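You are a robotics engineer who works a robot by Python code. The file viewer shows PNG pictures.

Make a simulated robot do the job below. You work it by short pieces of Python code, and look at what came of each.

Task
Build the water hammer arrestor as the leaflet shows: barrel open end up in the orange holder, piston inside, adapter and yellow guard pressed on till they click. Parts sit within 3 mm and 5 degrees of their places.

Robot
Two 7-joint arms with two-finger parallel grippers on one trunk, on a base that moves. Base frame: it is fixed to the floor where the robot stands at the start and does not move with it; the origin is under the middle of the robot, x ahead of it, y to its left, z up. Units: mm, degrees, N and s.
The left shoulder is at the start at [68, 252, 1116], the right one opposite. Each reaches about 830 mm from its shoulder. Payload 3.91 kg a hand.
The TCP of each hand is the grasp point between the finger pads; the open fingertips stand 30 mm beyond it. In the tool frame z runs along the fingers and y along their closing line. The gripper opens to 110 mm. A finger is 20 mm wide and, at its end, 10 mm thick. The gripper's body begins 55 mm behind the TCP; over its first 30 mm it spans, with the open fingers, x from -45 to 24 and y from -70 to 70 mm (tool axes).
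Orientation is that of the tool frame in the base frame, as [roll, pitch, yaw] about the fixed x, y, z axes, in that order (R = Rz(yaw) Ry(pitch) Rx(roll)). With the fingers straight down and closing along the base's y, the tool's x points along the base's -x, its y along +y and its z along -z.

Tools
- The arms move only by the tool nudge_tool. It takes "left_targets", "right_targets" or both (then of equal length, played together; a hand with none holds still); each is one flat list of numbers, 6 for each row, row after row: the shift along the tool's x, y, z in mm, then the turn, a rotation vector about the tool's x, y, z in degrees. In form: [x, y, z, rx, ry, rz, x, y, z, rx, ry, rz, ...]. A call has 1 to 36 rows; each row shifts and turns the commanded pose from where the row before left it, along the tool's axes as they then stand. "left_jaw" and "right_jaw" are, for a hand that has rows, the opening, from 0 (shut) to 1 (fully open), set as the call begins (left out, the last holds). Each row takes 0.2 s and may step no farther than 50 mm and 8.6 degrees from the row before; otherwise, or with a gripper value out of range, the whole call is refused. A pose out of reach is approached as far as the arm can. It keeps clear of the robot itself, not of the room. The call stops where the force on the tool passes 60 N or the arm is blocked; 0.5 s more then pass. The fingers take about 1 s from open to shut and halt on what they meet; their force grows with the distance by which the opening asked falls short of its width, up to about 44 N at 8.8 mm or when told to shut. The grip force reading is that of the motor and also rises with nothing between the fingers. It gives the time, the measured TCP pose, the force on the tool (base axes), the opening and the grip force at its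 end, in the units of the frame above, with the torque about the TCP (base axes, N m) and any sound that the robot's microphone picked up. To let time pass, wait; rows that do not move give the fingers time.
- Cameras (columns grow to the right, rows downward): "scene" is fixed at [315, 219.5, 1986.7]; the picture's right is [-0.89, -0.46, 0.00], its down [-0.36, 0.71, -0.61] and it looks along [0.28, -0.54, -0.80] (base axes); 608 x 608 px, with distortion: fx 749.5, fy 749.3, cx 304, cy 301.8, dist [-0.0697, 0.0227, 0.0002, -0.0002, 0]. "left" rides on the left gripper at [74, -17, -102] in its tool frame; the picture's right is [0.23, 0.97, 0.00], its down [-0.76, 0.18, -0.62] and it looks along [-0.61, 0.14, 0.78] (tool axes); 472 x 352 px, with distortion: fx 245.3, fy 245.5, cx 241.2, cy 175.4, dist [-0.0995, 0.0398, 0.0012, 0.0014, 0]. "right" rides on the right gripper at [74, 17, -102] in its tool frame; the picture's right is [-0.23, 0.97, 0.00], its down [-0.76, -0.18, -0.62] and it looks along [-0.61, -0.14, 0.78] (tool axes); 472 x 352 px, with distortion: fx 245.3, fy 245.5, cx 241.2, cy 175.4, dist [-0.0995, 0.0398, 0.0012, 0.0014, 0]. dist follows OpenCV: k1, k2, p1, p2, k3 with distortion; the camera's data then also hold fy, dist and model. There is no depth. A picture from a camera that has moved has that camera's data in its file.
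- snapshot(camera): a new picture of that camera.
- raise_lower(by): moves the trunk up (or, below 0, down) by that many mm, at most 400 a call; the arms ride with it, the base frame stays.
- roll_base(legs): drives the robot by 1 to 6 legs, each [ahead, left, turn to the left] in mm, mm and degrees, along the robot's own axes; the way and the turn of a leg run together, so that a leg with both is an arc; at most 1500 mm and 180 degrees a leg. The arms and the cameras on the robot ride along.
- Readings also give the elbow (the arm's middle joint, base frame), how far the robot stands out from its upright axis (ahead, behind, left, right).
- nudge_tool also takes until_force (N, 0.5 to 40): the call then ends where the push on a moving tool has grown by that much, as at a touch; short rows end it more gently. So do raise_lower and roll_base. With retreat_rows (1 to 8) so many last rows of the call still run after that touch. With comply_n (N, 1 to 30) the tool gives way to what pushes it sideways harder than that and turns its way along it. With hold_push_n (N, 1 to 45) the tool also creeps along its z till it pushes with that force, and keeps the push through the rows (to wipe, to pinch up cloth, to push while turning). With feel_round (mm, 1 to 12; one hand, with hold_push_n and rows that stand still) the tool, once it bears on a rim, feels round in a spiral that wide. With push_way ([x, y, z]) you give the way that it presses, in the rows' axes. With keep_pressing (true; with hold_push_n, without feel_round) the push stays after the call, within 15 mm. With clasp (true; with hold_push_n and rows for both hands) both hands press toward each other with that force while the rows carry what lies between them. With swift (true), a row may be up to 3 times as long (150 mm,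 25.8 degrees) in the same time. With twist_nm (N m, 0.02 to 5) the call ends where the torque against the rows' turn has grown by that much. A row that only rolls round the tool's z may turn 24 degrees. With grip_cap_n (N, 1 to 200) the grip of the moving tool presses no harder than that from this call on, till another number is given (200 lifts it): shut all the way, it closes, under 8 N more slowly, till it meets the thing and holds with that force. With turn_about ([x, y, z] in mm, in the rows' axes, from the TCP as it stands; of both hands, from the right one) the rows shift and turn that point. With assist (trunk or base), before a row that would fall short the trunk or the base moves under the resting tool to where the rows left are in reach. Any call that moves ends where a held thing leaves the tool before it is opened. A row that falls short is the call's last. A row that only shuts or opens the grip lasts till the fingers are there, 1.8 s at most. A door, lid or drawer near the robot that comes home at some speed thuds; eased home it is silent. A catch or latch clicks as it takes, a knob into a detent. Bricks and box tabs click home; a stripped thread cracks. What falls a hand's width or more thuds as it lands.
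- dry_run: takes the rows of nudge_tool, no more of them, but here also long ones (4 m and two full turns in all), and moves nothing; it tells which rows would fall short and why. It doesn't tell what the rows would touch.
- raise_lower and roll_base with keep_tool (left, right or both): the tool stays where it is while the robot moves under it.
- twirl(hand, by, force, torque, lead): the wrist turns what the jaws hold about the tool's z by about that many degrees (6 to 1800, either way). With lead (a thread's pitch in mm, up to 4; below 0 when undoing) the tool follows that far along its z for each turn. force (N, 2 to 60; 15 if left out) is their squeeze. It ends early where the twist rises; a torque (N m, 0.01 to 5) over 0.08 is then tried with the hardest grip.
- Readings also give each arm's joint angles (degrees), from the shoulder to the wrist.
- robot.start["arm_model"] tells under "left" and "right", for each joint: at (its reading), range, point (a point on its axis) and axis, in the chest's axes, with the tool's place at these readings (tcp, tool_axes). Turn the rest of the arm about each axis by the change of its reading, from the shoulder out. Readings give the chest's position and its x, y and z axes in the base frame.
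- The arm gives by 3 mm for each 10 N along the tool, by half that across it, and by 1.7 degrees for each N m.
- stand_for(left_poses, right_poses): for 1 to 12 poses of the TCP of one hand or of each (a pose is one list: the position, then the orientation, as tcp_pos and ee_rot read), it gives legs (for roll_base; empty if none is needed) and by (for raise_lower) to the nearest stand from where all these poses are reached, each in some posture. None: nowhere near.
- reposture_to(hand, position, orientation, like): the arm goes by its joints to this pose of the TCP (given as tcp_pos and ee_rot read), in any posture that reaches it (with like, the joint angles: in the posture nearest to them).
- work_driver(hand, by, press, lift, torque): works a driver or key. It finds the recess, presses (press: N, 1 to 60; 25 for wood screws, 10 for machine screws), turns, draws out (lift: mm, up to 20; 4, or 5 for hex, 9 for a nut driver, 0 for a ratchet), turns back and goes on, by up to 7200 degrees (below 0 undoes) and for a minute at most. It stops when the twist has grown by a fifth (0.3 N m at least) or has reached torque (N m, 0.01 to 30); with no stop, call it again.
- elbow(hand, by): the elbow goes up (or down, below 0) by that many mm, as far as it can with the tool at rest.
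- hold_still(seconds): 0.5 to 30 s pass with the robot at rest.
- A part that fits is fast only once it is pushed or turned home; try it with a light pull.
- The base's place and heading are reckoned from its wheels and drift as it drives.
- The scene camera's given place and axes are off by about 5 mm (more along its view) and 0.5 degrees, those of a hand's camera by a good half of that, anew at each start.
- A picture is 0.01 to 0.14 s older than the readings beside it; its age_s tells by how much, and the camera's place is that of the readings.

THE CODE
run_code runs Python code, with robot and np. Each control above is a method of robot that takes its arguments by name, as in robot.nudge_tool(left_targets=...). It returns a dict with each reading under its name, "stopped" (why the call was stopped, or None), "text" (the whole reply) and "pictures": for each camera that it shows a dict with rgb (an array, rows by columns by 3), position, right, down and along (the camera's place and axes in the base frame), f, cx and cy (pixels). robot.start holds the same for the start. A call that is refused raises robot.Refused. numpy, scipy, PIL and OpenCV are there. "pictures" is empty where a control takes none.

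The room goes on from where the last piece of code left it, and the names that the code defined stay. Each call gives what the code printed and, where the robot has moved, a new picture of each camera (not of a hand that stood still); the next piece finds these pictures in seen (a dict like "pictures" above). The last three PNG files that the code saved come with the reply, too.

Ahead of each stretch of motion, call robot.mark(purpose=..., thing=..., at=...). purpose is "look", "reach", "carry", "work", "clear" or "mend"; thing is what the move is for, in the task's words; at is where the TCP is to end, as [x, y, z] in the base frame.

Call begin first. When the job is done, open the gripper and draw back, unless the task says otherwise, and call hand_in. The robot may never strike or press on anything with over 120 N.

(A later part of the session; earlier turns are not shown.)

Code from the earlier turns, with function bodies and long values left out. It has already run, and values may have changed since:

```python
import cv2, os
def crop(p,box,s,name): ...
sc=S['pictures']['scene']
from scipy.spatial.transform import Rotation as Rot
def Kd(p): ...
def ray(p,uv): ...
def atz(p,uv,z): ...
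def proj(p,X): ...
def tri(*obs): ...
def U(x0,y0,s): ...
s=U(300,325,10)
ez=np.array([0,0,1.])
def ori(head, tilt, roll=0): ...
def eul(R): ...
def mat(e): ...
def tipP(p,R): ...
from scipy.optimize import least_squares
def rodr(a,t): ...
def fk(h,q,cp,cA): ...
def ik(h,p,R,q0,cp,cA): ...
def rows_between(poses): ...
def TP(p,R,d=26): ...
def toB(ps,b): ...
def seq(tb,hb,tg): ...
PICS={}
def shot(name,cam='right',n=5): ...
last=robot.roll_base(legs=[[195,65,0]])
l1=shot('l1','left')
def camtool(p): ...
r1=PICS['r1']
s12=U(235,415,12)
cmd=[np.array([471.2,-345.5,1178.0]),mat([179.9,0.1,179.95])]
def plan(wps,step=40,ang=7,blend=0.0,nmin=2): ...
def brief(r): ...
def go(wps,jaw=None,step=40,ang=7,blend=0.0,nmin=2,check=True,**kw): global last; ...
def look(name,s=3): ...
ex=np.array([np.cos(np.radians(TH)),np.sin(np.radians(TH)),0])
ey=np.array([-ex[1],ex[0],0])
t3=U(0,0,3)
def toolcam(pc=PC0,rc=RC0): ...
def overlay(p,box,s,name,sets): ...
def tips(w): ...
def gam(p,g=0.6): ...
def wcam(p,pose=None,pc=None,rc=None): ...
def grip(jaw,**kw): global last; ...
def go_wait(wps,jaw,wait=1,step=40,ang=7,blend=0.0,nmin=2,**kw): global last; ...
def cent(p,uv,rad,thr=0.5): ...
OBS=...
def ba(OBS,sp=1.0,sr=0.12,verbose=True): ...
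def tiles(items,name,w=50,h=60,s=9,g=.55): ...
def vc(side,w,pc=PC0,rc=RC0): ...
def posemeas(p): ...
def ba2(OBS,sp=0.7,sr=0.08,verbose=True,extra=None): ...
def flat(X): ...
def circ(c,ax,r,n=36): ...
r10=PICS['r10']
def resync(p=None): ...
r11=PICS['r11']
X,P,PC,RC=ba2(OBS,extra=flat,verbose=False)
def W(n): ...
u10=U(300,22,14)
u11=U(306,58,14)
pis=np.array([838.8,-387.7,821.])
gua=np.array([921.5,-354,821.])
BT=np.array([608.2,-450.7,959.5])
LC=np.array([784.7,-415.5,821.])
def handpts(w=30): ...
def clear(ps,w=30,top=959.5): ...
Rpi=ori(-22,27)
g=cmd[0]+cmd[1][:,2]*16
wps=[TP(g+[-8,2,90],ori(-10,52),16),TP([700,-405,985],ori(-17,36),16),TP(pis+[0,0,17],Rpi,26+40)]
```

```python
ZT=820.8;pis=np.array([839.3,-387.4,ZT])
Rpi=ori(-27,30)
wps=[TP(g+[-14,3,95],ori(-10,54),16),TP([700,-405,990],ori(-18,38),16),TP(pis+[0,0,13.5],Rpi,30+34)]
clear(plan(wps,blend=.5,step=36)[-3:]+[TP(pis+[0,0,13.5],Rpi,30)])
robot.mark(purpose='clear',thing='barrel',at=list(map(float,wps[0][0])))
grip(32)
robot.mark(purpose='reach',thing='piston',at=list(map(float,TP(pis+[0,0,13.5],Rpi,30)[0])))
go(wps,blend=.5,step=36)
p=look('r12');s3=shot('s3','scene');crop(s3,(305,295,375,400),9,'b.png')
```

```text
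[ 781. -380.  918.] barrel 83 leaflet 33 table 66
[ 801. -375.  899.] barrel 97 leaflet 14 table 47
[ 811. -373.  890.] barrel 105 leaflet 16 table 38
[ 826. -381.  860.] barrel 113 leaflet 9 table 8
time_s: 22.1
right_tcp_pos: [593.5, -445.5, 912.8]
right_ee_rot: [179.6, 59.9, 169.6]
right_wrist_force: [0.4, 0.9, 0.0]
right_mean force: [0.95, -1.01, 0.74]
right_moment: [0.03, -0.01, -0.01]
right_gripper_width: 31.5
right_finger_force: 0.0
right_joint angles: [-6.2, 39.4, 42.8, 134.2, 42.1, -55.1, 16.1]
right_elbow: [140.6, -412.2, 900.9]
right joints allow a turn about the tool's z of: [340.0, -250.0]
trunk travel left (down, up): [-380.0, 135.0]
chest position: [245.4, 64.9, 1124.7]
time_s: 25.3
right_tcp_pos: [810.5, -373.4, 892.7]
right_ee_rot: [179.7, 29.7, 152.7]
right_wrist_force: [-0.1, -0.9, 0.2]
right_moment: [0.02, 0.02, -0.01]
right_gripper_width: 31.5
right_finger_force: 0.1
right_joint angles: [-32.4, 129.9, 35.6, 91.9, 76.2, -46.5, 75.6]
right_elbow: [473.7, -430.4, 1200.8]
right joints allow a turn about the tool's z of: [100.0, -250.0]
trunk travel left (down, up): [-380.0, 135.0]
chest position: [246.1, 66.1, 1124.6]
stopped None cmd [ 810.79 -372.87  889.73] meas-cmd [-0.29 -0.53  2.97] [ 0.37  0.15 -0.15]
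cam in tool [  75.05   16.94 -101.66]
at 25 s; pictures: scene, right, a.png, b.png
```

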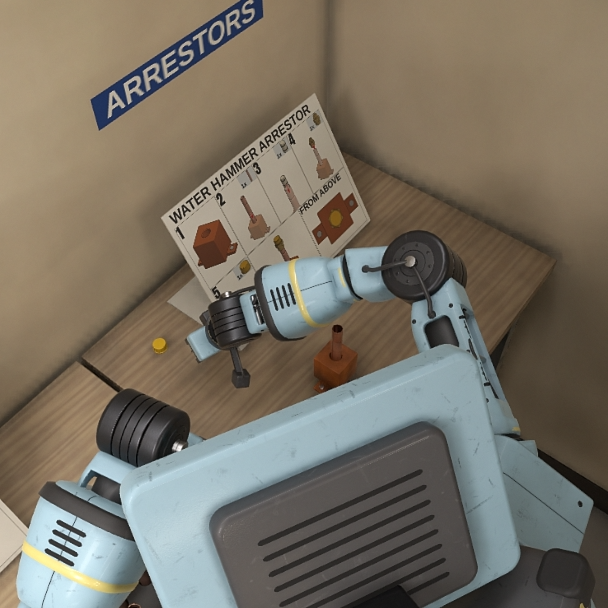

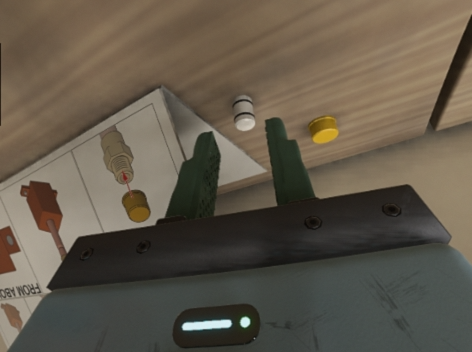

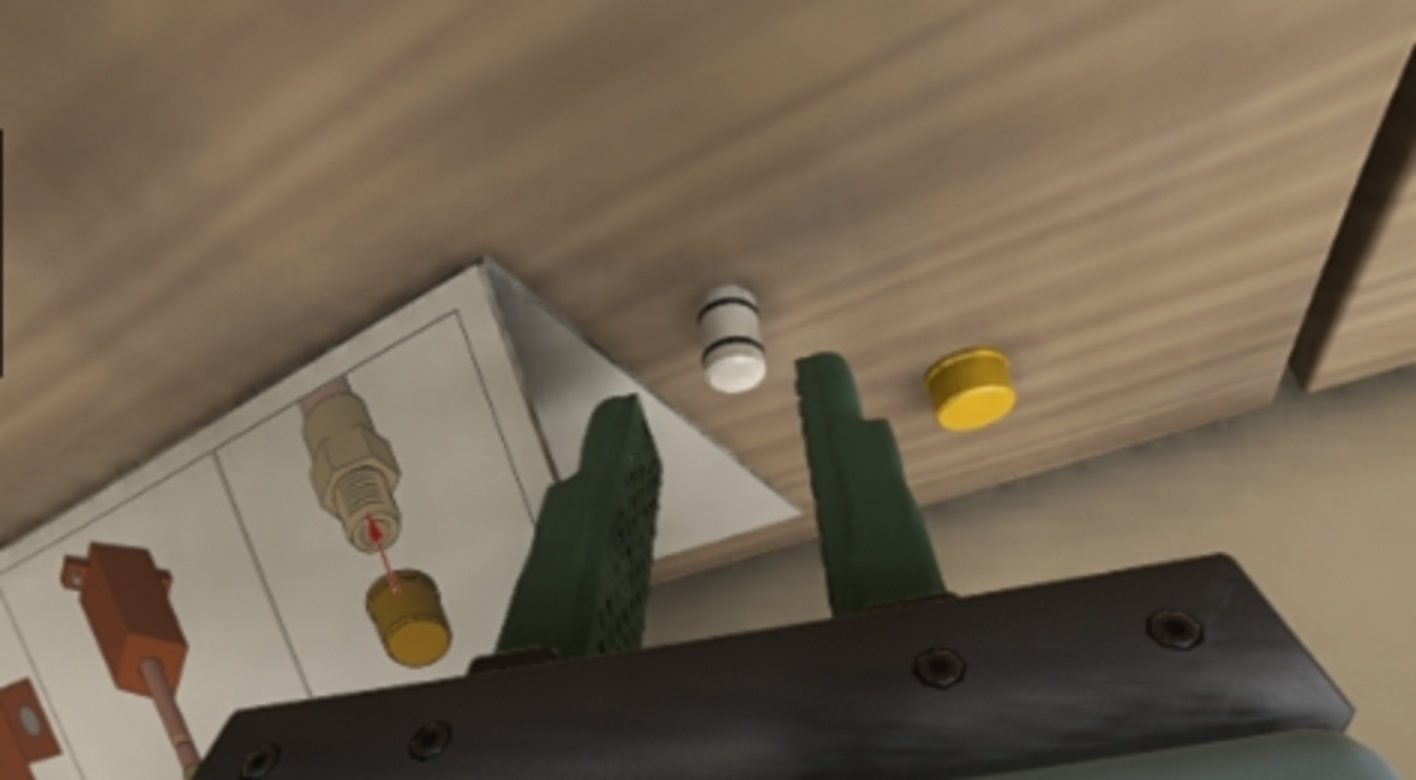

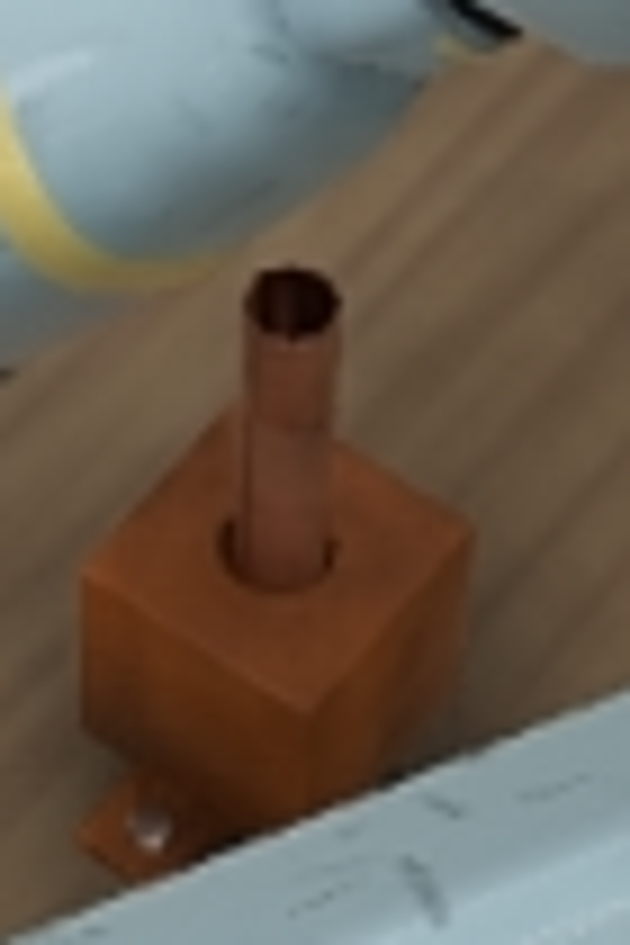

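```python
r12=PICS['r12']
OBS['pistop']['r12']=t3(737,373);OBS['leafL']['r12']=t3(481,264)
OBS['gtop']={'r10':u10(482,405),'r11':u11(1155-672,350),'r12':t3(976,408)}
X,P,PC,RC=ba2(OBS,extra=flat,verbose=False);tc=toolcam(PC,RC)
print({k:X[k] for k in('hole','hNLb','pistop','gtop','leafL')},P['r12'][0]-cmd[0])
pis=X['pistop'].copy();pis[2]=ZT;gua=X['gtop'].copy();gua[2]=ZT
overlay(r12,(225,88,345,150),11,'a.png',[proj(W('r12'),circ(pis+[0,0,h],ez,r_)) for h,r_ in((0,7),(X['pistop'][2]-ZT,7))]+[proj(W('r12'),circ(gua+[0,0,h],ez,12)) for h in(0,X['gtop'][2]-ZT)])
crop(gam(r12,.8),(225,90,265,135),20,'b.png')
```

```text
mount [ 2.61  0.77 -5.08 -0.08  0.12  0.07  9.73  0.9 ] cost 40.6
{'hole': array([ 608.11, -450.85,  879.25]), 'hNLb': array([ 586.5 , -418.8 ,  821.14]), 'pistop': array([ 841.18, -387.47,  842.45]), 'gtop': array([ 924.79, -354.22,  833.52]), 'leafL': array([ 785.25, -415.47,  824.05])} [-0.73 -0.67  2.27]
at 25 s; pictures: a.png, b.png
```

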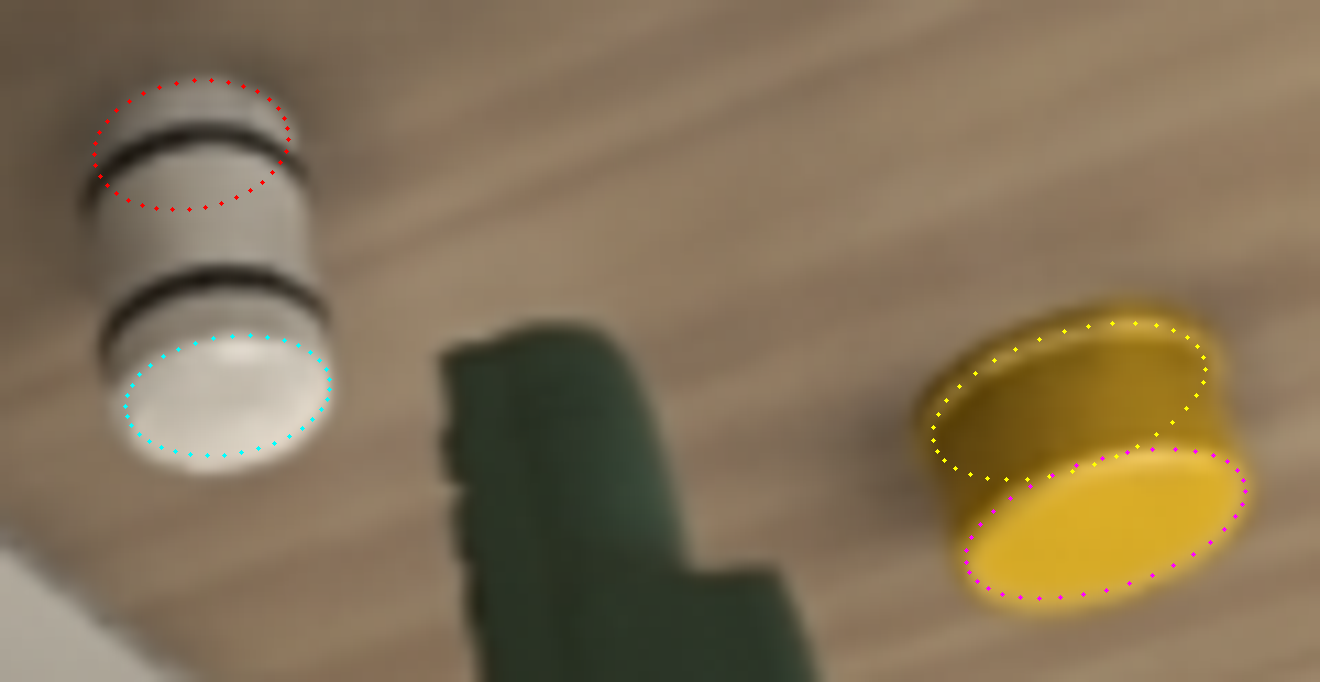

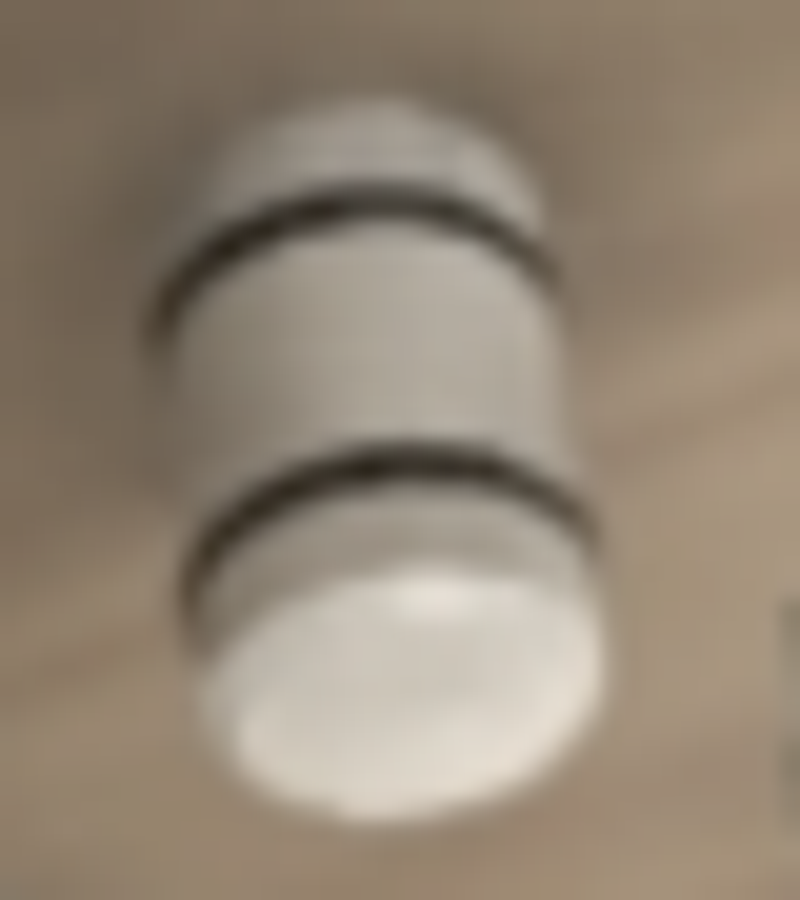

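```python
cmd[0],cmd[1]=P['r12'][0].copy(),P['r12'][1].copy()
pis=np.array([841.2,-387.7,ZT]);Rpi=ori(-27,31)
tg=TP(pis+[0,0,11.5],Rpi,30);clear([tg],w=31.5)
go([tg],step=14)
p=look('r13');r13=p
w=wcam(r13,r13['cmd'],PC,RC)
overlay(gam(r13),(190,100,300,190),10,'a.png',[proj(w,circ(pis+[0,0,h],ez,r_)) for h,r_ in((0,7),(22,7.2))])
```

```text
[ 827. -381.  858.] barrel 114 leaflet 9 table 6
time_s: 26.8
right_tcp_pos: [827.3, -379.7, 855.1]
right_ee_rot: [-179.8, 31.0, 153.3]
right_wrist_force: [-0.1, 0.5, 0.4]
right_moment: [0.02, -0.01, -0.01]
right_gripper_width: 31.5
right_finger_force: 0.1
right_joint angles: [-38.7, 132.8, 35.6, 86.5, 73.4, -41.8, 77.7]
right_elbow: [494.5, -417.3, 1183.7]
right joints allow a turn about the tool's z of: [100.0, -250.0]
trunk travel left (down, up): [-380.0, 135.0]
chest position: [246.2, 66.2, 1124.6]
stopped None cmd [ 827.43 -380.69  858.02] meas-cmd [-0.13  0.99 -2.92] [-0.15  0.08  0.2 ]
cam in tool [  74.48   17.83 -103.61]
at 27 s; pictures: scene, right, a.png
```

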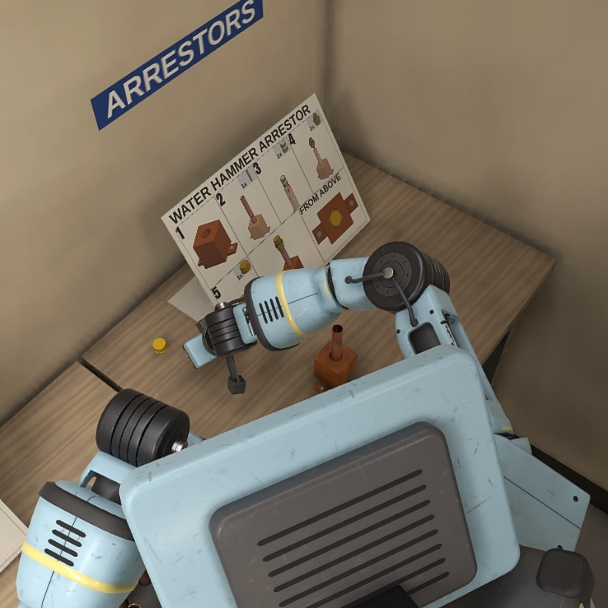

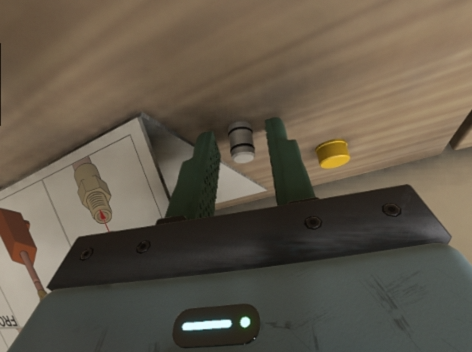

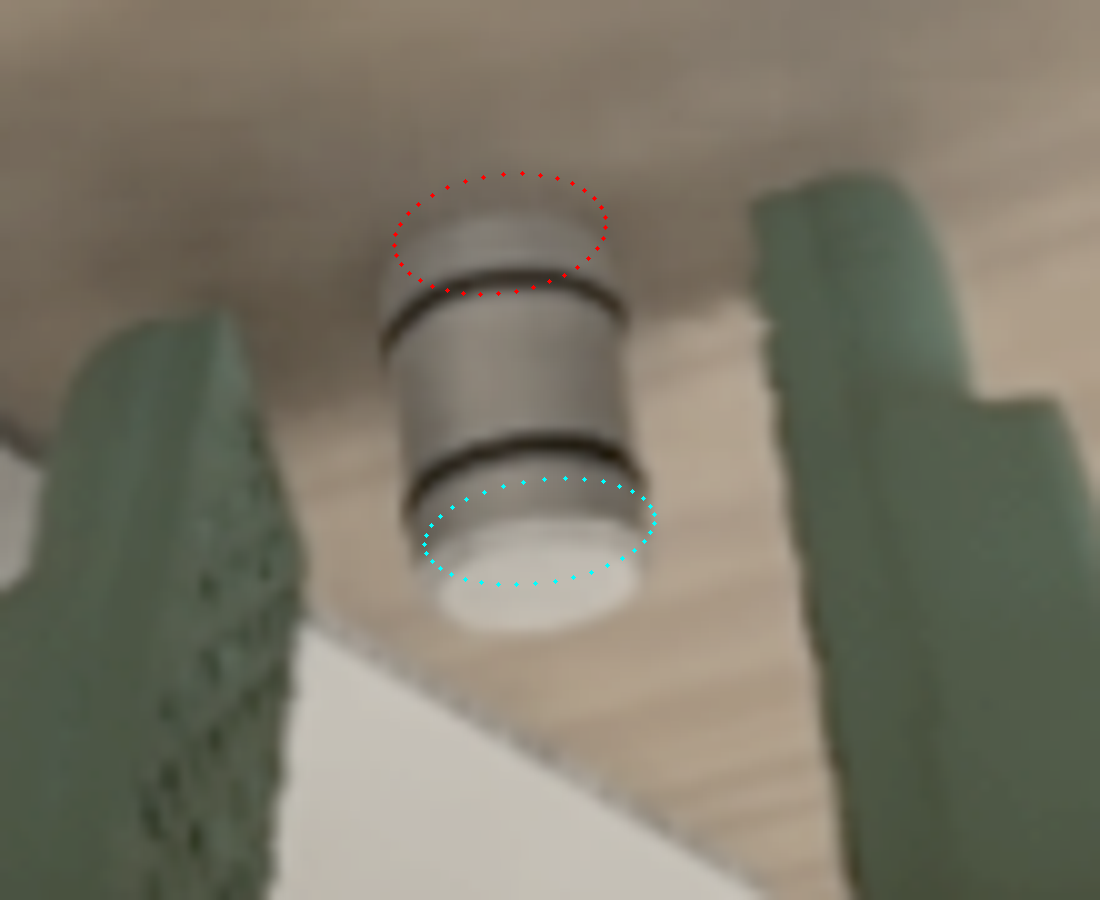

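```python
go([(cmd[0]+[0,0,2.5]-cmd[1][:,1]*0.6,cmd[1])],nmin=1,step=50)
grip(0,grip_cap_n=22)
p=look('r14');r14=p
crop(gam(r14),(190,100,300,190),10,'a.png')
```

```text
time_s: 27.3
right_tcp_pos: [825.8, -381.5, 859.3]
right_ee_rot: [-179.9, 31.0, 153.3]
right_wrist_force: [-1.0, 0.3, 0.3]
right_moment: [-0.01, 0.01, 0.01]
right_gripper_width: 31.5
right_finger_force: 0.1
right_joint angles: [-38.2, 132.5, 35.6, 86.7, 73.6, -42.0, 77.2]
right_elbow: [493.0, -421.1, 1185.9]
right joints allow a turn about the tool's z of: [100.0, -250.0]
trunk travel left (down, up): [-380.0, 135.0]
chest position: [246.2, 66.1, 1124.6]
stopped None cmd [ 827.16 -381.22  860.52] meas-cmd [-1.36 -0.28 -1.22] [-0.08  0.04  0.25]
time_s: 28.8
right_tcp_pos: [826.2, -381.4, 859.3]
right_ee_rot: [-179.9, 31.0, 153.3]
right_wrist_force: [-0.1, 0.5, -0.6]
right_mean force: [-0.08, -0.03, 0.34]
right_moment: [0.0, 0.01, -0.01]
right_gripper_width: 14.9
right_finger_force: 21.6
right_joint angles: [-38.3, 132.5, 35.6, 86.6, 73.7, -42.0, 77.2]
right_elbow: [493.6, -421.3, 1186.0]
right joints allow a turn about the tool's z of: [100.0, -250.0]
trunk travel left (down, up): [-380.0, 135.0]
chest position: [246.2, 66.1, 1124.6]
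cam in tool [  74.98   19.09 -102.48]
at 29 s; pictures: scene, right, a.png
```

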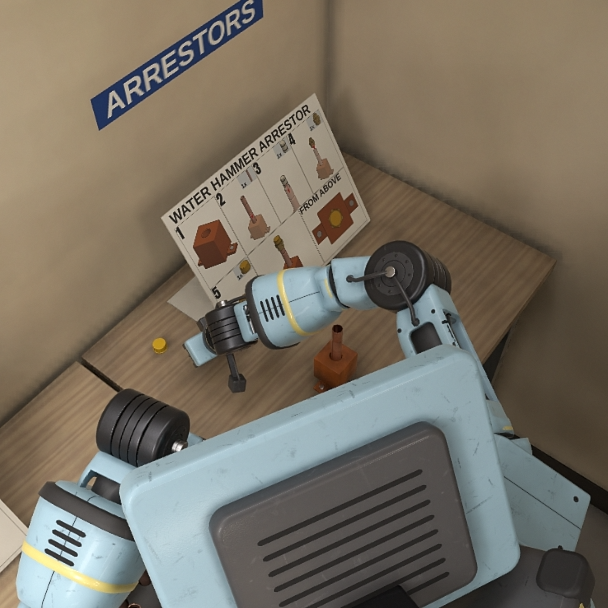

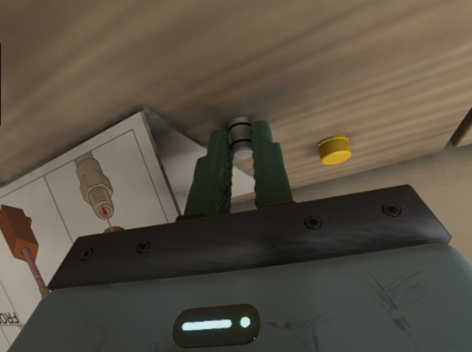

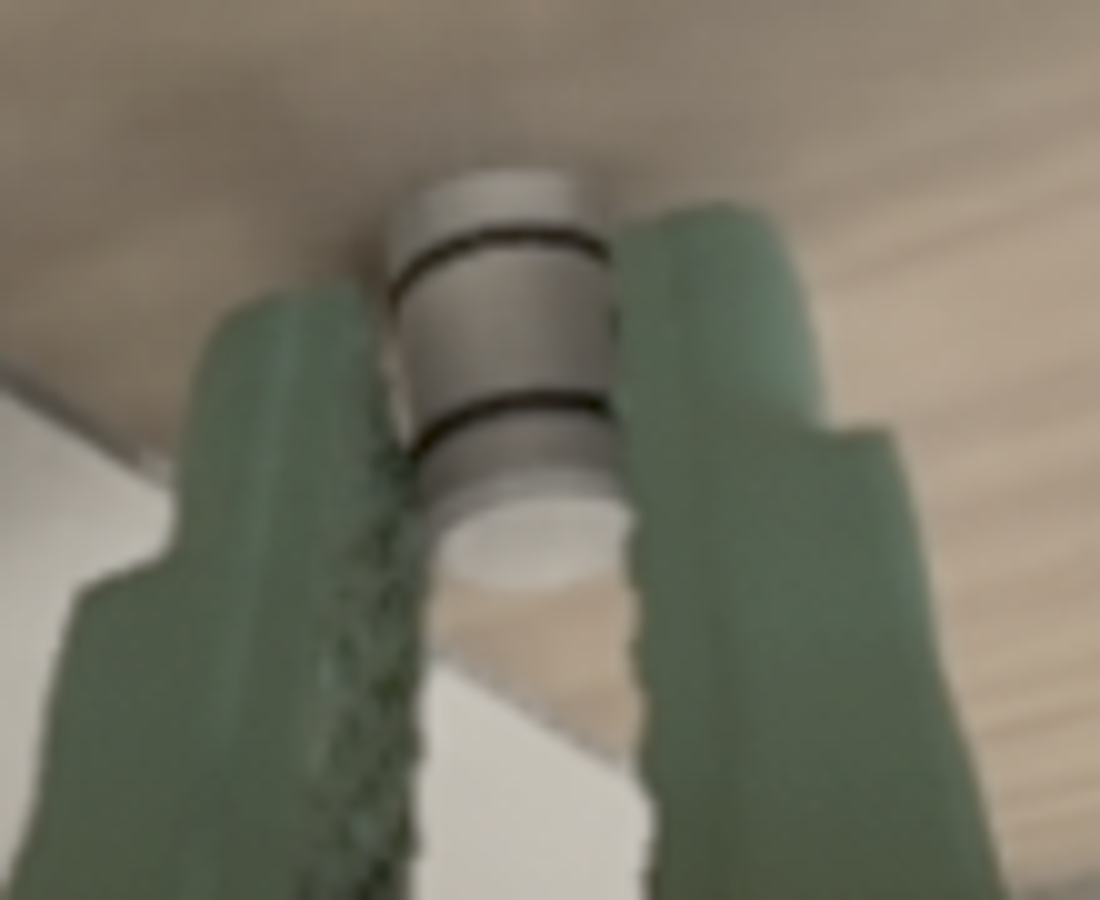

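```python
u13=U(190,100,10)
OBS['pistop']['r13']=u13(537,574)
tiles([(r12,150,78),(r13,130,105),(r14,133,100)],'b.png',w=24,h=24,s=16,g=.6)
tiles([(r12,303,110),(r13,313,134),(r14,314,130)],'c.png',w=42,h=40,s=11,g=.8)
Rq=ori(-20,31)
wps=[TP(pis+[-22,13,60],Rpi,30),TP([715,-405,995],ori(-24,31),30),TP(BT+[0,0,11.5+14],Rq,30)]
clear(plan(wps,blend=.7,step=32),w=15)
robot.mark(purpose='carry',thing='piston',at=list(map(float,TP(BT+[0,0,4],Rq,30)[0])))
go(wps,blend=.7,step=32)
p=look('r15');r15=p
```

```text
[ 822. -378.  872.] barrel 109 leaflet 18 table 20
[ 810. -373.  894.] barrel 104 leaflet 23 table 42
[ 793. -372.  919.] barrel 99 leaflet 31 table 67
[ 773. -377.  942.] barrel 88 leaflet 52 table 90
[ 752. -383.  964.] barrel 76 leaflet 79 table 113
[ 732. -390.  987.] barrel 76 leaflet 102 table 135
[ 710. -396. 1007.] barrel 85 leaflet 127 table 155
[ 686. -406. 1017.] barrel 75 leaflet 151 table 165
[ 658. -417. 1017.] barrel 50 leaflet 172 table 165
[ 630. -430. 1014.] barrel 27 leaflet 194 table 162
[ 606. -440. 1012.] barrel 21 leaflet 211 table 160
[ 594. -445. 1011.] barrel 23 leaflet 220 table 159
time_s: 31.6
right_tcp_pos: [591.2, -442.9, 1008.2]
right_ee_rot: [-179.7, 31.1, 160.1]
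right_wrist_force: [-0.8, -0.4, 0.2]
right_moment: [0.0, -0.01, 0.0]
right_gripper_width: 14.9
right_finger_force: 21.3
right_joint angles: [10.6, 68.6, 43.5, 129.3, 65.5, -98.5, 39.6]
right_elbow: [251.1, -505.9, 1011.1]
right joints allow a turn about the tool's z of: [140.0, -210.0]
trunk travel left (down, up): [-380.0, 135.0]
chest position: [246.0, 65.8, 1125.1]
stopped None cmd [ 593.68 -445.42 1010.72] meas-cmd [-2.48  2.52 -2.52] [-0.28 -0.01 -0.05]
cam in tool [  72.71   16.7  -102.46]
at 32 s; pictures: scene, right, b.png, c.png, a.png
```

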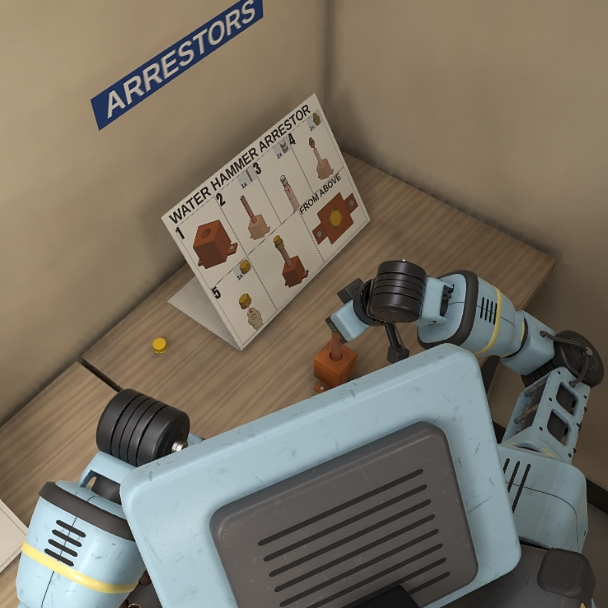

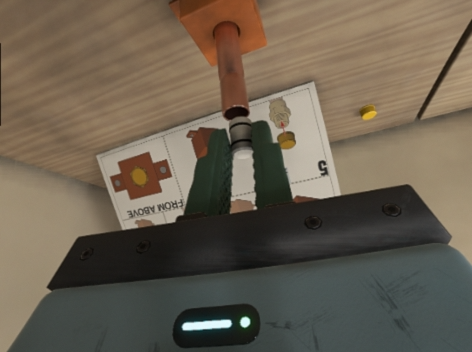

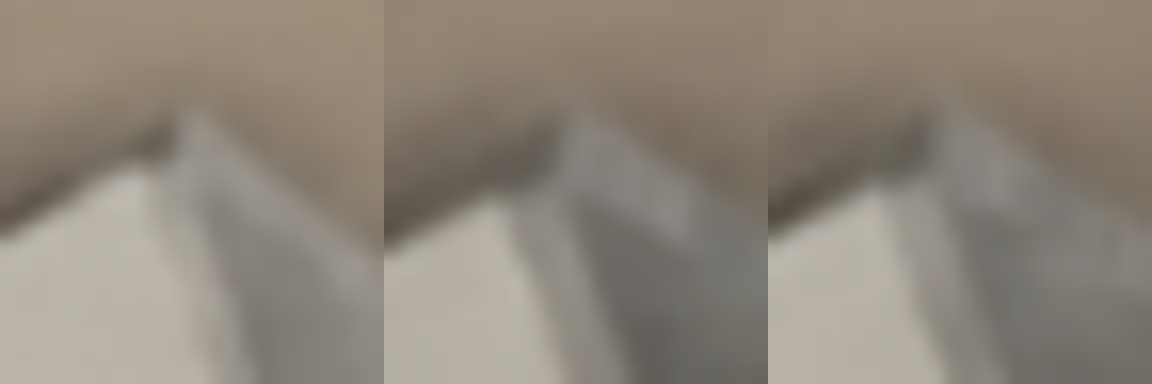

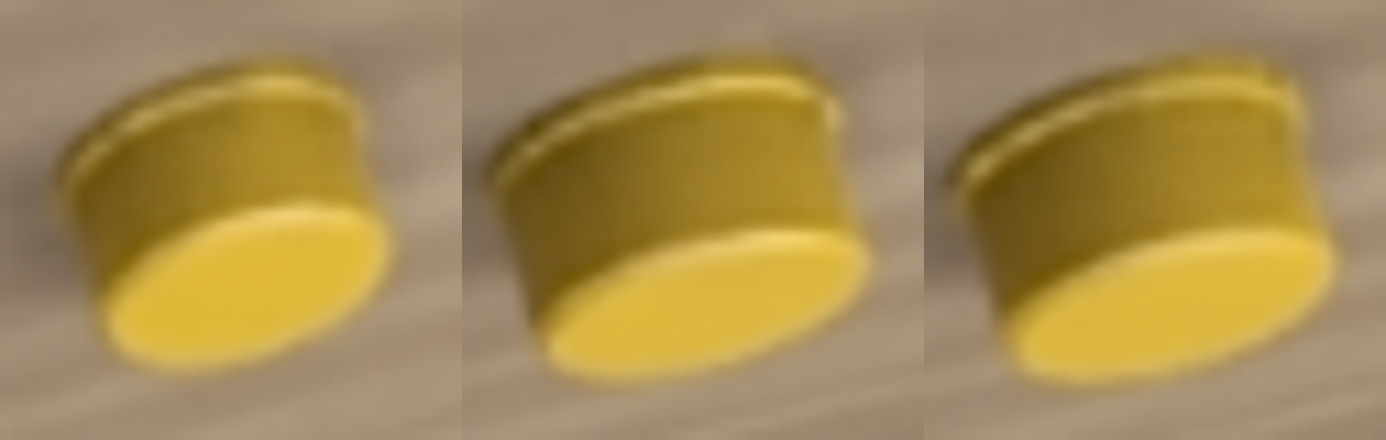

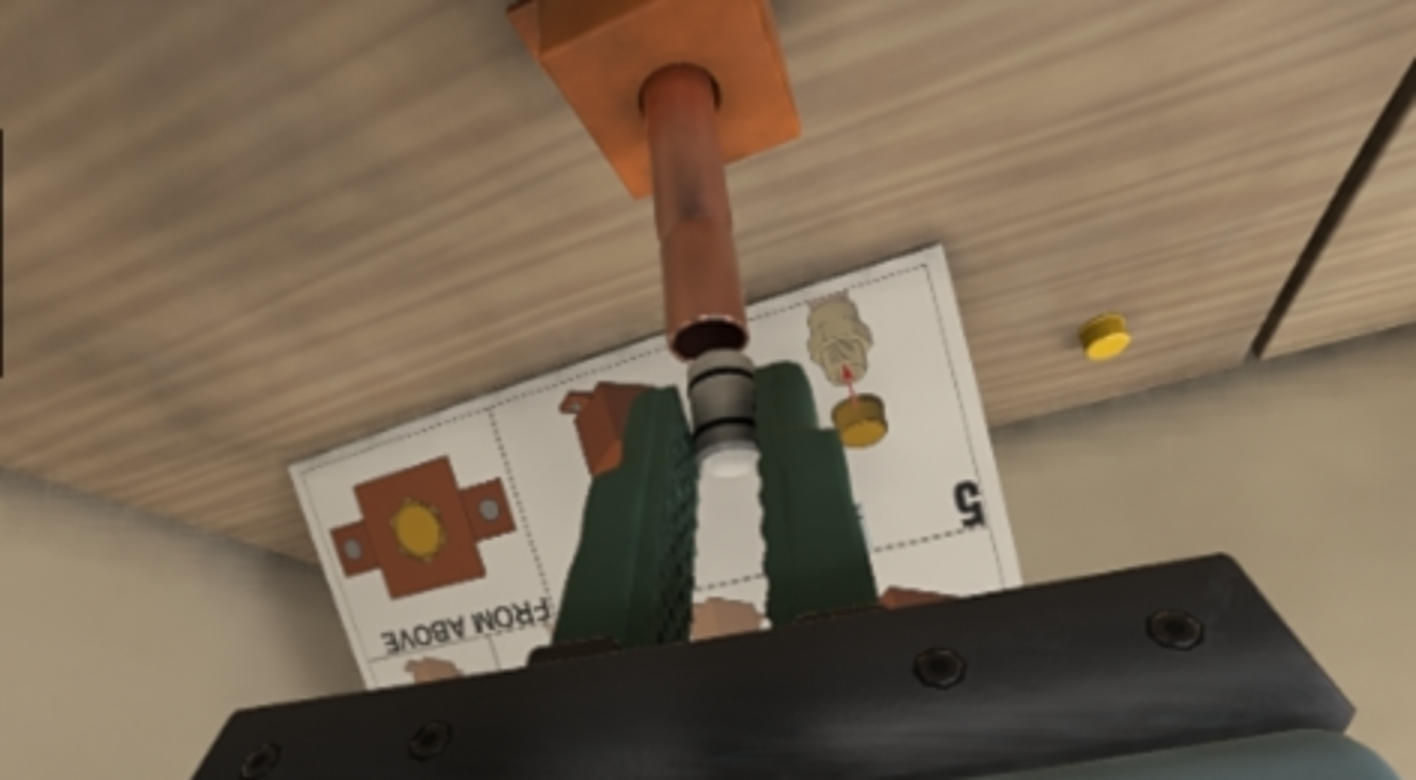

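```python
OBS['leafL'].update(r12=U(150,78,16)(140,163),r13=U(130,105,16)(497-384,197),r14=U(133,100,16)(878-768,183),r15=t3(941,243))
OBS['leafR']['r15']=t3(288,467)
OBS['gtop'].update(r12=U(303,110,11)(248,286),r13=U(313,134,11)(708-462,304),r14=U(314,130,11)(1174-924,305),r15=t3(1108,345))
OBS['hFL']['r15']=t3(801,135);OBS['hFR']['r15']=t3(635,199);OBS['hNR']['r15']=t3(538,58)
OBS['pistop']['r12']=U(225,90,20)(413,695)
X,P,PC,RC=ba2(OBS,extra=flat,verbose=True);tc=toolcam(PC,RC)
pis=X['pistop'].copy();pis[2]=ZT
pb=P['r14'][1].T@(pis-P['r14'][0]);pu=P['r14'][1].T@ez;print('piston bottom in tool',pb,pu)
BT=np.mean([X[k] for k in('hNL','hFL','hNR','hFR')],0);BT[2]=959.5
overlay(gam(r15,.7),(210,90,270,165),14,'a.png',[proj(W('r15'),circ(BT,ez,9)),proj(tc,circ(pb,pu,7)),proj(tc,circ(pb+22*pu,pu,7))])
crop(gam(r15,.7),(210,90,270,165),14,'b.png')
overlay(gam(r15,.7),(170,0,280,130),8,'c.png',[proj(W('r15'),circ(BT-[0,0,h],ez,9)) for h in(0,29,80.3)])
```

```text
mount [ 2.73  0.75 -5.24 -0.07  0.11  0.02  9.71  0.94] cost 48.7
r1 [ 0.15 -0.38  0.28 -0.02 -0.02  0.04] 
r10 [-1.65  0.41  0.15 -0.02 -0.01  0.01] [ 0.05 -0.25 -1.47]
r11 [-0.5   0.34  0.41  0.06  0.09 -0.02] [ 1.51 -0.89  3.81]
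r12 [-0.    0.15 -0.31 -0.01  0.02  0.03] [-0.67 -0.42  2.09]
r13 [-0.19  0.06  0.08  0.   -0.01 -0.  ] [-0.71  1.48 -2.37]
r14 [ 0.1  -0.47 -0.28 -0.01  0.02 -0.  ] [-0.95  0.24 -1.65]
r15 [ 0.42  0.41 -0.53  0.03 -0.16 -0.03] [-1.67  2.47 -2.6 ]
r2 [ 0.62 -0.33  0.01 -0.01  0.01  0.  ] [-1.62  0.68  0.15]
r3 [-0.05  0.21  0.45  0.01 -0.   -0.03] [-1.69 -1.53  0.18]
r5 [-0.19 -0.03 -0.06 -0.   -0.    0.  ] [-1.45 -0.76  0.8 ]
r6 [-0.05  0.31  0.12  0.01  0.01  0.01] [-0.17  0.11 -0.02]
r7 [ 0.22 -0.49  0.22 -0.01 -0.    0.  ] [ 1.05 -0.34 -2.01]
r9 [ 0.26 -0.27 -0.81 -0.   -0.    0.02] [ 0.88  0.1  -0.96]
sL [ 610.2 -277.7  826.9] [0.2, 0.1, 0.1, 0.0, 0.1]
sR [ 617.15 -240.13  826.9 ] [0.2, 0.1, 0.2, 0.1, 0.1]
pL [ 677.22 -296.26  823.62] [0.1, 0.1, 0.1]
pR [ 686.34 -247.49  824.56] [0.1, 0.0]
hs [ 615.11 -410.85  827.89] [0.6, 0.1, 0.1, 0.3, 0.4, 0.1, 0.2]
hNL [ 586.51 -418.8   879.12] [0.3, 0.5, 0.1, 0.4, 0.2]
hFL [ 640.22 -429.    879.48] [0.2, 0.3, 0.5, 0.2, 0.1, 0.1]
hNR [ 576.47 -472.74  879.27] [0.9, 0.5, 0.0, 0.7]
hFR [ 630.33 -482.99  879.25] [0.2, 0.5, 0.1, 0.1, 0.1]
hole [ 608.03 -451.01  879.31] [0.2, 0.9, 0.2]
hNLb [ 586.47 -418.85  821.22] [0.1, 0.1, 0.2, 0.1, 0.5, 0.1, 0.4]
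hFLb [ 640.42 -429.17  821.23] [0.3, 0.4, 0.3, 0.7]
blockR [ 640.14 -244.15  835.33] [0.1, 0.1]
bend [ 667.38 -268.74  844.68] [0.1, 0.5]
adtop [ 515.75 -446.06  855.92] [0.1, 0.0]
pNL [ 540.24 -270.69  823.06] [0.0, 0.1, 0.1]
pNR [ 548.99 -221.58  821.74] [0.1, 0.1, 0.1]
pistop [ 841.21 -387.28  842.66] [0.2, 0.3, 0.1, 0.2, 0.0]
leafL [ 784.09 -415.16  824.62] [0.5, 0.5, 0.4, 0.2, 0.0, 0.1, 0.3]
leafR [ 708.69 -829.43  823.8 ] [0.4, 0.2, 0.2, 0.4]
gtop [ 924.89 -353.69  833.66] [0.1, 0.0, 0.1, 0.0, 0.1, 0.3]
piston bottom in tool [ 5.69  1.26 40.98] [-0.51 -0.   -0.86]
at 32 s; pictures: a.png, b.png, c.png
```

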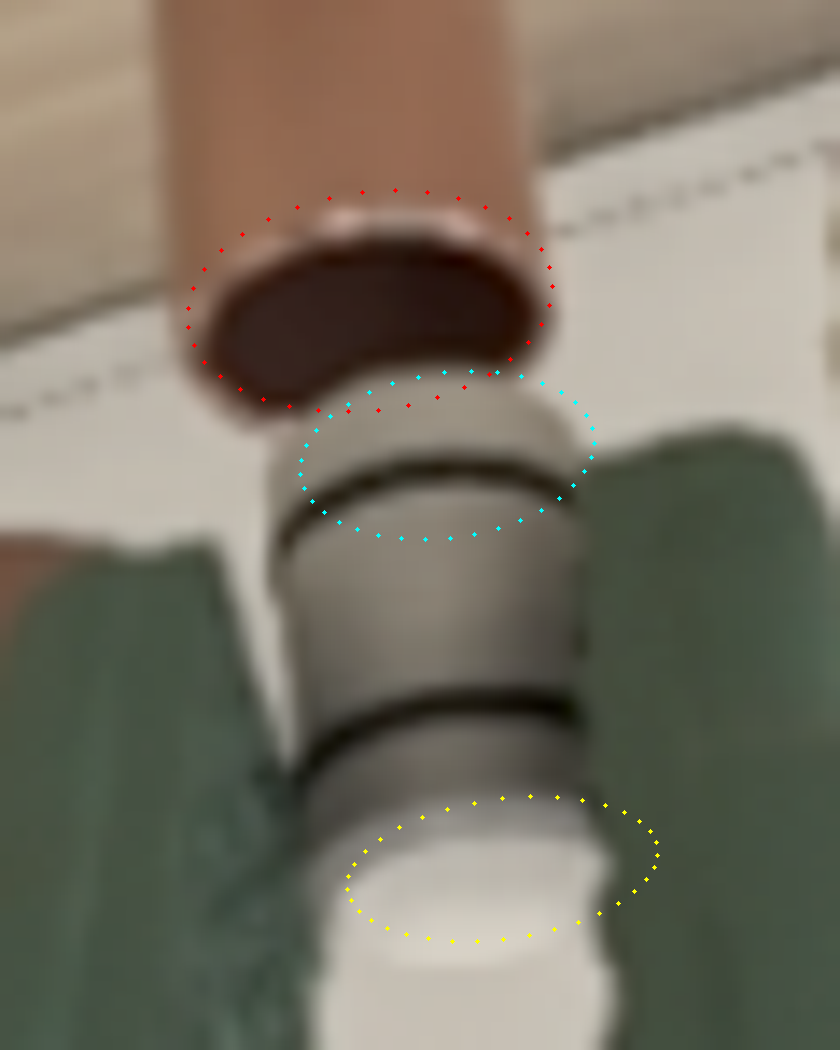

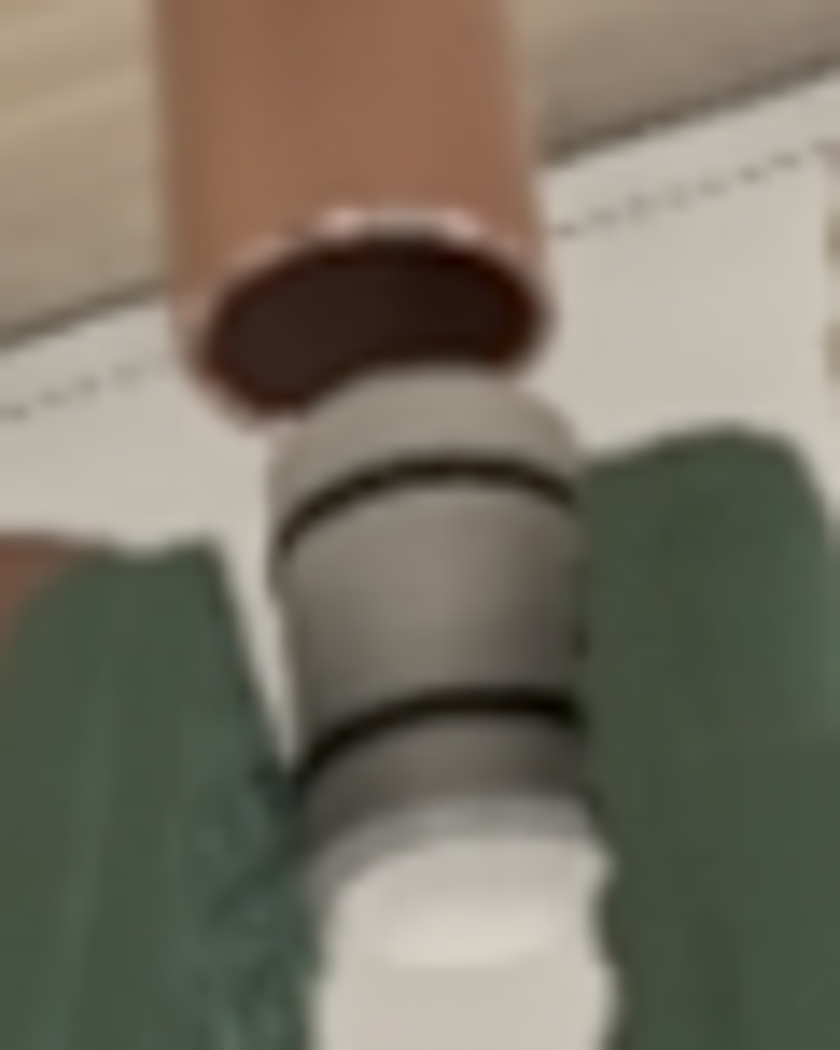

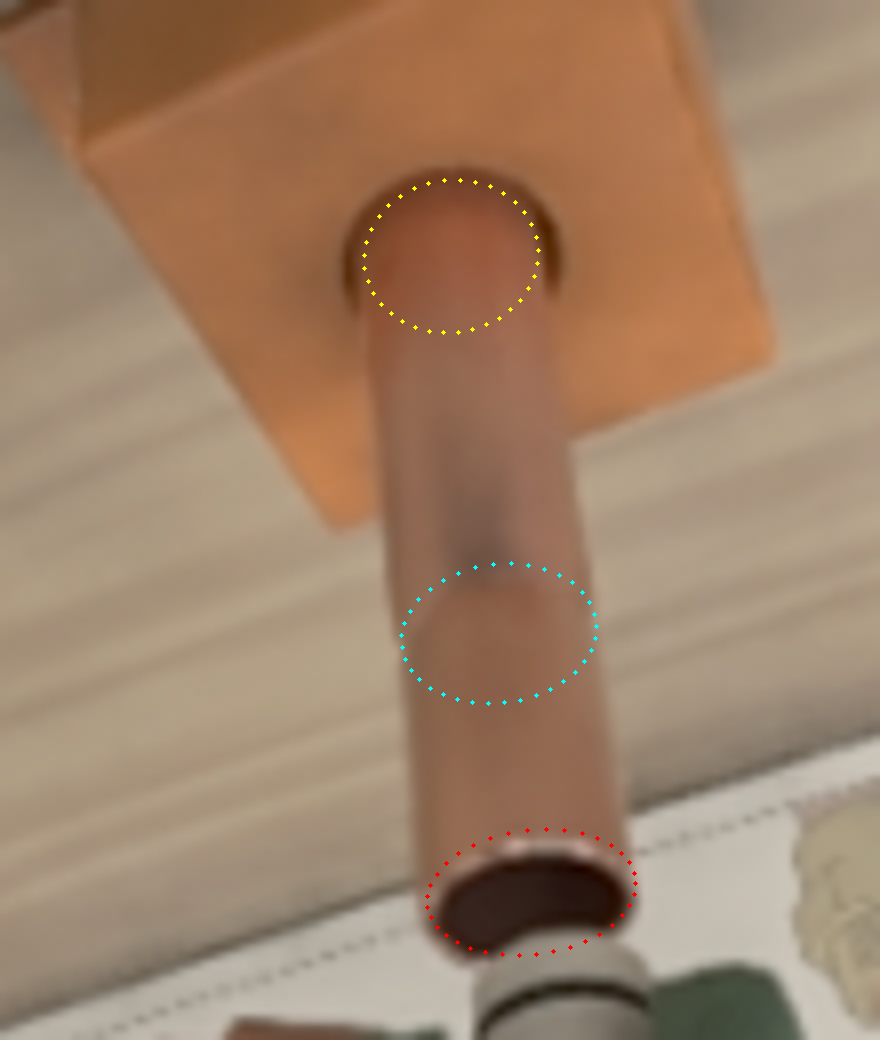

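```python
u9=U(305,295,9)
SO={'hNL':s(392,493),'hFL':s(140,335),'hNR':s(577,285),'hFR':s(325,125),'hole':s(358,306),'hNLb':s(385,668),'pistop':U(145,330,16)(980,235),'gtop':U(145,330,16)(228,215),'adtop':s(818,601),'sL':s12(652,403),'sR':s12(481,601),'hs':s(220,622)}
def mksc(x):
    R=Rot.from_rotvec(x[3:],degrees=True).as_matrix()@np.array([sc['right'],sc['down'],sc['along']]);d=dict(s3);d.update(position=sc['position']+x[:3],right=R[0],down=R[1],along=R[2]);return d
sol=least_squares(lambda x:np.r_[np.concatenate([(proj(mksc(x),X[k])-uv)/(0.2 if k[0]=='h' else 0.8) for k,uv in SO.items()]),x[:3]/7,x[3:]/.6],np.zeros(6))
SC=mksc(sol.x);print(sol.x,{k:proj(SC,X[k])-uv for k,uv in SO.items()})
u15=U(210,90,14)
print(BT,tri((SC,u9(293,302)),(W('r15'),u15(364,318))))
overlay(gam(s3,.7),(320,318,355,370),20,'a.png',[proj(SC,circ(BT+[0,0,1],ez,9)),proj(SC,circ(BT-[0,0,80.2],ez,11))])
pb[1]=0.0
print('piston bottom',P['r15'][0]+P['r15'][1]@pb,P['r15'][1]@pu)
```

```text
[ 0.21 -3.77 -7.14 -0.23  0.41 -0.41] {'hNL': array([-0.04,  0.19]), 'hFL': array([ 0.02, -0.31]), 'hNR': array([-0.14, -0.14]), 'hFR': array([0.07, 0.26]), 'hole': array([0.24, 0.2 ]), 'hNLb': array([-0.19, -0.08]), 'pistop': array([-0.07,  0.09]), 'gtop': array([-0.27,  0.56]), 'adtop': array([0.37, 0.15]), 'sL': array([0.21, 0.25]), 'sR': array([0.25, 0.25]), 'hs': array([-0. , -0.2])}
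[ 608.38 -450.88  959.5 ] (array([ 607.7 , -451.28,  960.78]), [0.4, 0.4])
piston bottom [ 607.4  -448.69  970.14] [-0.  0.  1.]
at 32 s; pictures: a.png
```

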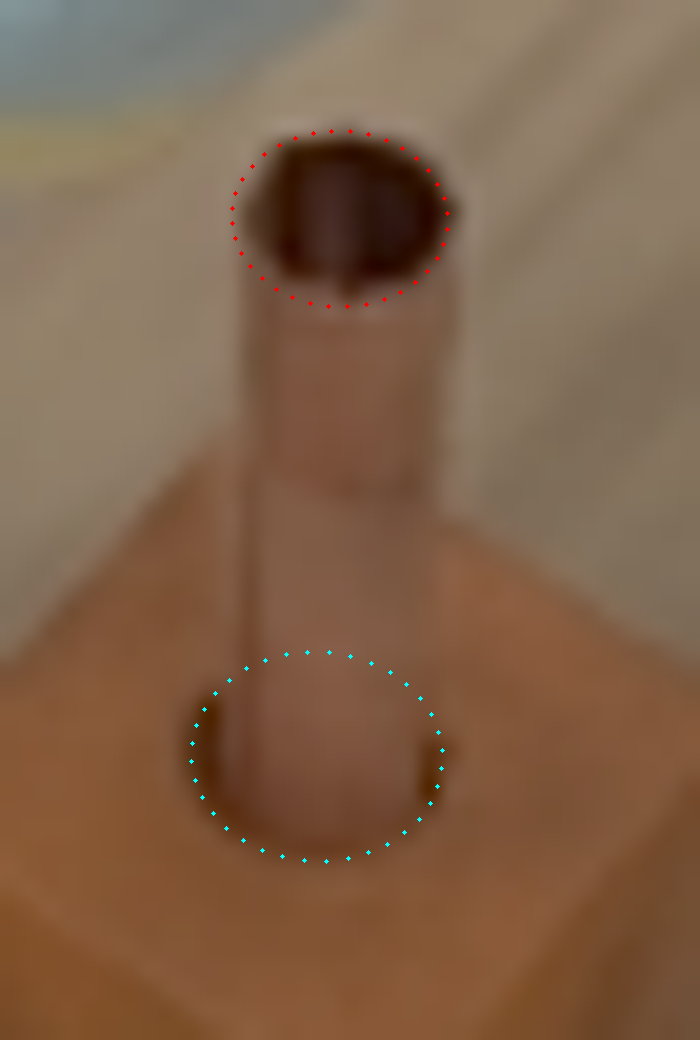

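```python
BT=np.array([607.9,-451.2,960.7])
go([(cmd[0]+[.5,-2.5,-7],cmd[1])],step=8)
p=look('r16');r16=p
def track(a_,b_,uv,guess,h=7):
    A=cv2.cvtColor(a_['rgb'],cv2.COLOR_RGB2GRAY);B=cv2.cvtColor(b_['rgb'],cv2.COLOR_RGB2GRAY)
    q,st,er=cv2.calcOpticalFlowPyrLK(A,B,np.float32([[uv]]),np.float32([[guess]]),winSize=(2*h+1,2*h+1),maxLevel=1,flags=cv2.OPTFLOW_USE_INITIAL_FLOW,criteria=(3,50,.001))
    return tuple(q[0,0].astype(float))
def pnp(n,obs):
    p0,R0_=posemeas(PICS[n])
    def mk(x): return (p0+x[:3],Rot.from_rotvec(x[3:],degrees=True).as_matrix()@R0_)
    sol=least_squares(lambda x:np.r_[np.concatenate([(proj(wcam(PICS[n],mk(x),PC,RC),X[k])-uv)/.25 for k,uv in obs.items()]),x[:3]/.7,x[3:]/.1],np.zeros(6),loss='soft_l1')
    P[n]=mk(sol.x);print('pnp',sol.x,round(sol.cost,1),'pose-cmd',P[n][0]-PICS[n]['cmd'][0]);return P[n]
def follow(m,n,keys=None):
    w=wcam(PICS[n],posemeas(PICS[n]),PC,RC);obs={}
    for k in (keys or OBS):
        if m in OBS[k] and k in X:
            g_=proj(w,X[k])
            if not(5<g_[0]<467 and 5<g_[1]<340): continue
            uv=track(PICS[m],PICS[n],OBS[k][m],g_)
            if np.linalg.norm(np.array(uv)-g_)<3.5: obs[k]=uv;OBS[k][n]=uv
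    print(list(obs));return pnp(n,obs)
pp,RR=follow('r15','r16');print('piston bottom',pp+RR@pb,'rim',BT)
hit=pp+RR@pb;hit[2]=BT[2]
overlay(gam(r16,.7),(210,100,270,165),14,'a.png',[proj(W('r16'),circ(BT,ez,9)),proj(W('r16'),circ(hit,ez,9)),proj(tc,circ(pb,pu,7))])
```

```text
time_s: 32.7
right_tcp_pos: [593.5, -447.3, 1002.0]
right_ee_rot: [-179.6, 31.2, 160.0]
right_wrist_force: [0.3, 0.3, -0.5]
right_moment: [-0.01, 0.03, 0.01]
right_gripper_width: 14.9
right_finger_force: 22.0
right_joint angles: [10.0, 68.0, 43.2, 128.7, 64.6, -97.8, 38.8]
right_elbow: [253.7, -503.1, 1008.4]
right joints allow a turn about the tool's z of: [140.0, -210.0]
trunk travel left (down, up): [-380.0, 135.0]
chest position: [246.0, 65.8, 1125.1]
stopped None cmd [ 594.18 -447.92 1003.72] meas-cmd [-0.68  0.62 -1.72] [-0.39 -0.07 -0.21]
cam in tool [  73.91   17.7  -103.23]
['hFL', 'hNR', 'hFR', 'leafL', 'leafR', 'gtop']
pnp [-0.24 -0.35 -0.79  0.02 -0.08  0.03] 10.0 pose-cmd [-1.04  0.55 -2.11]
piston bottom [ 608.48 -453.18  963.62] rim [ 607.9 -451.2  960.7]
at 33 s; pictures: scene, right, a.png
```

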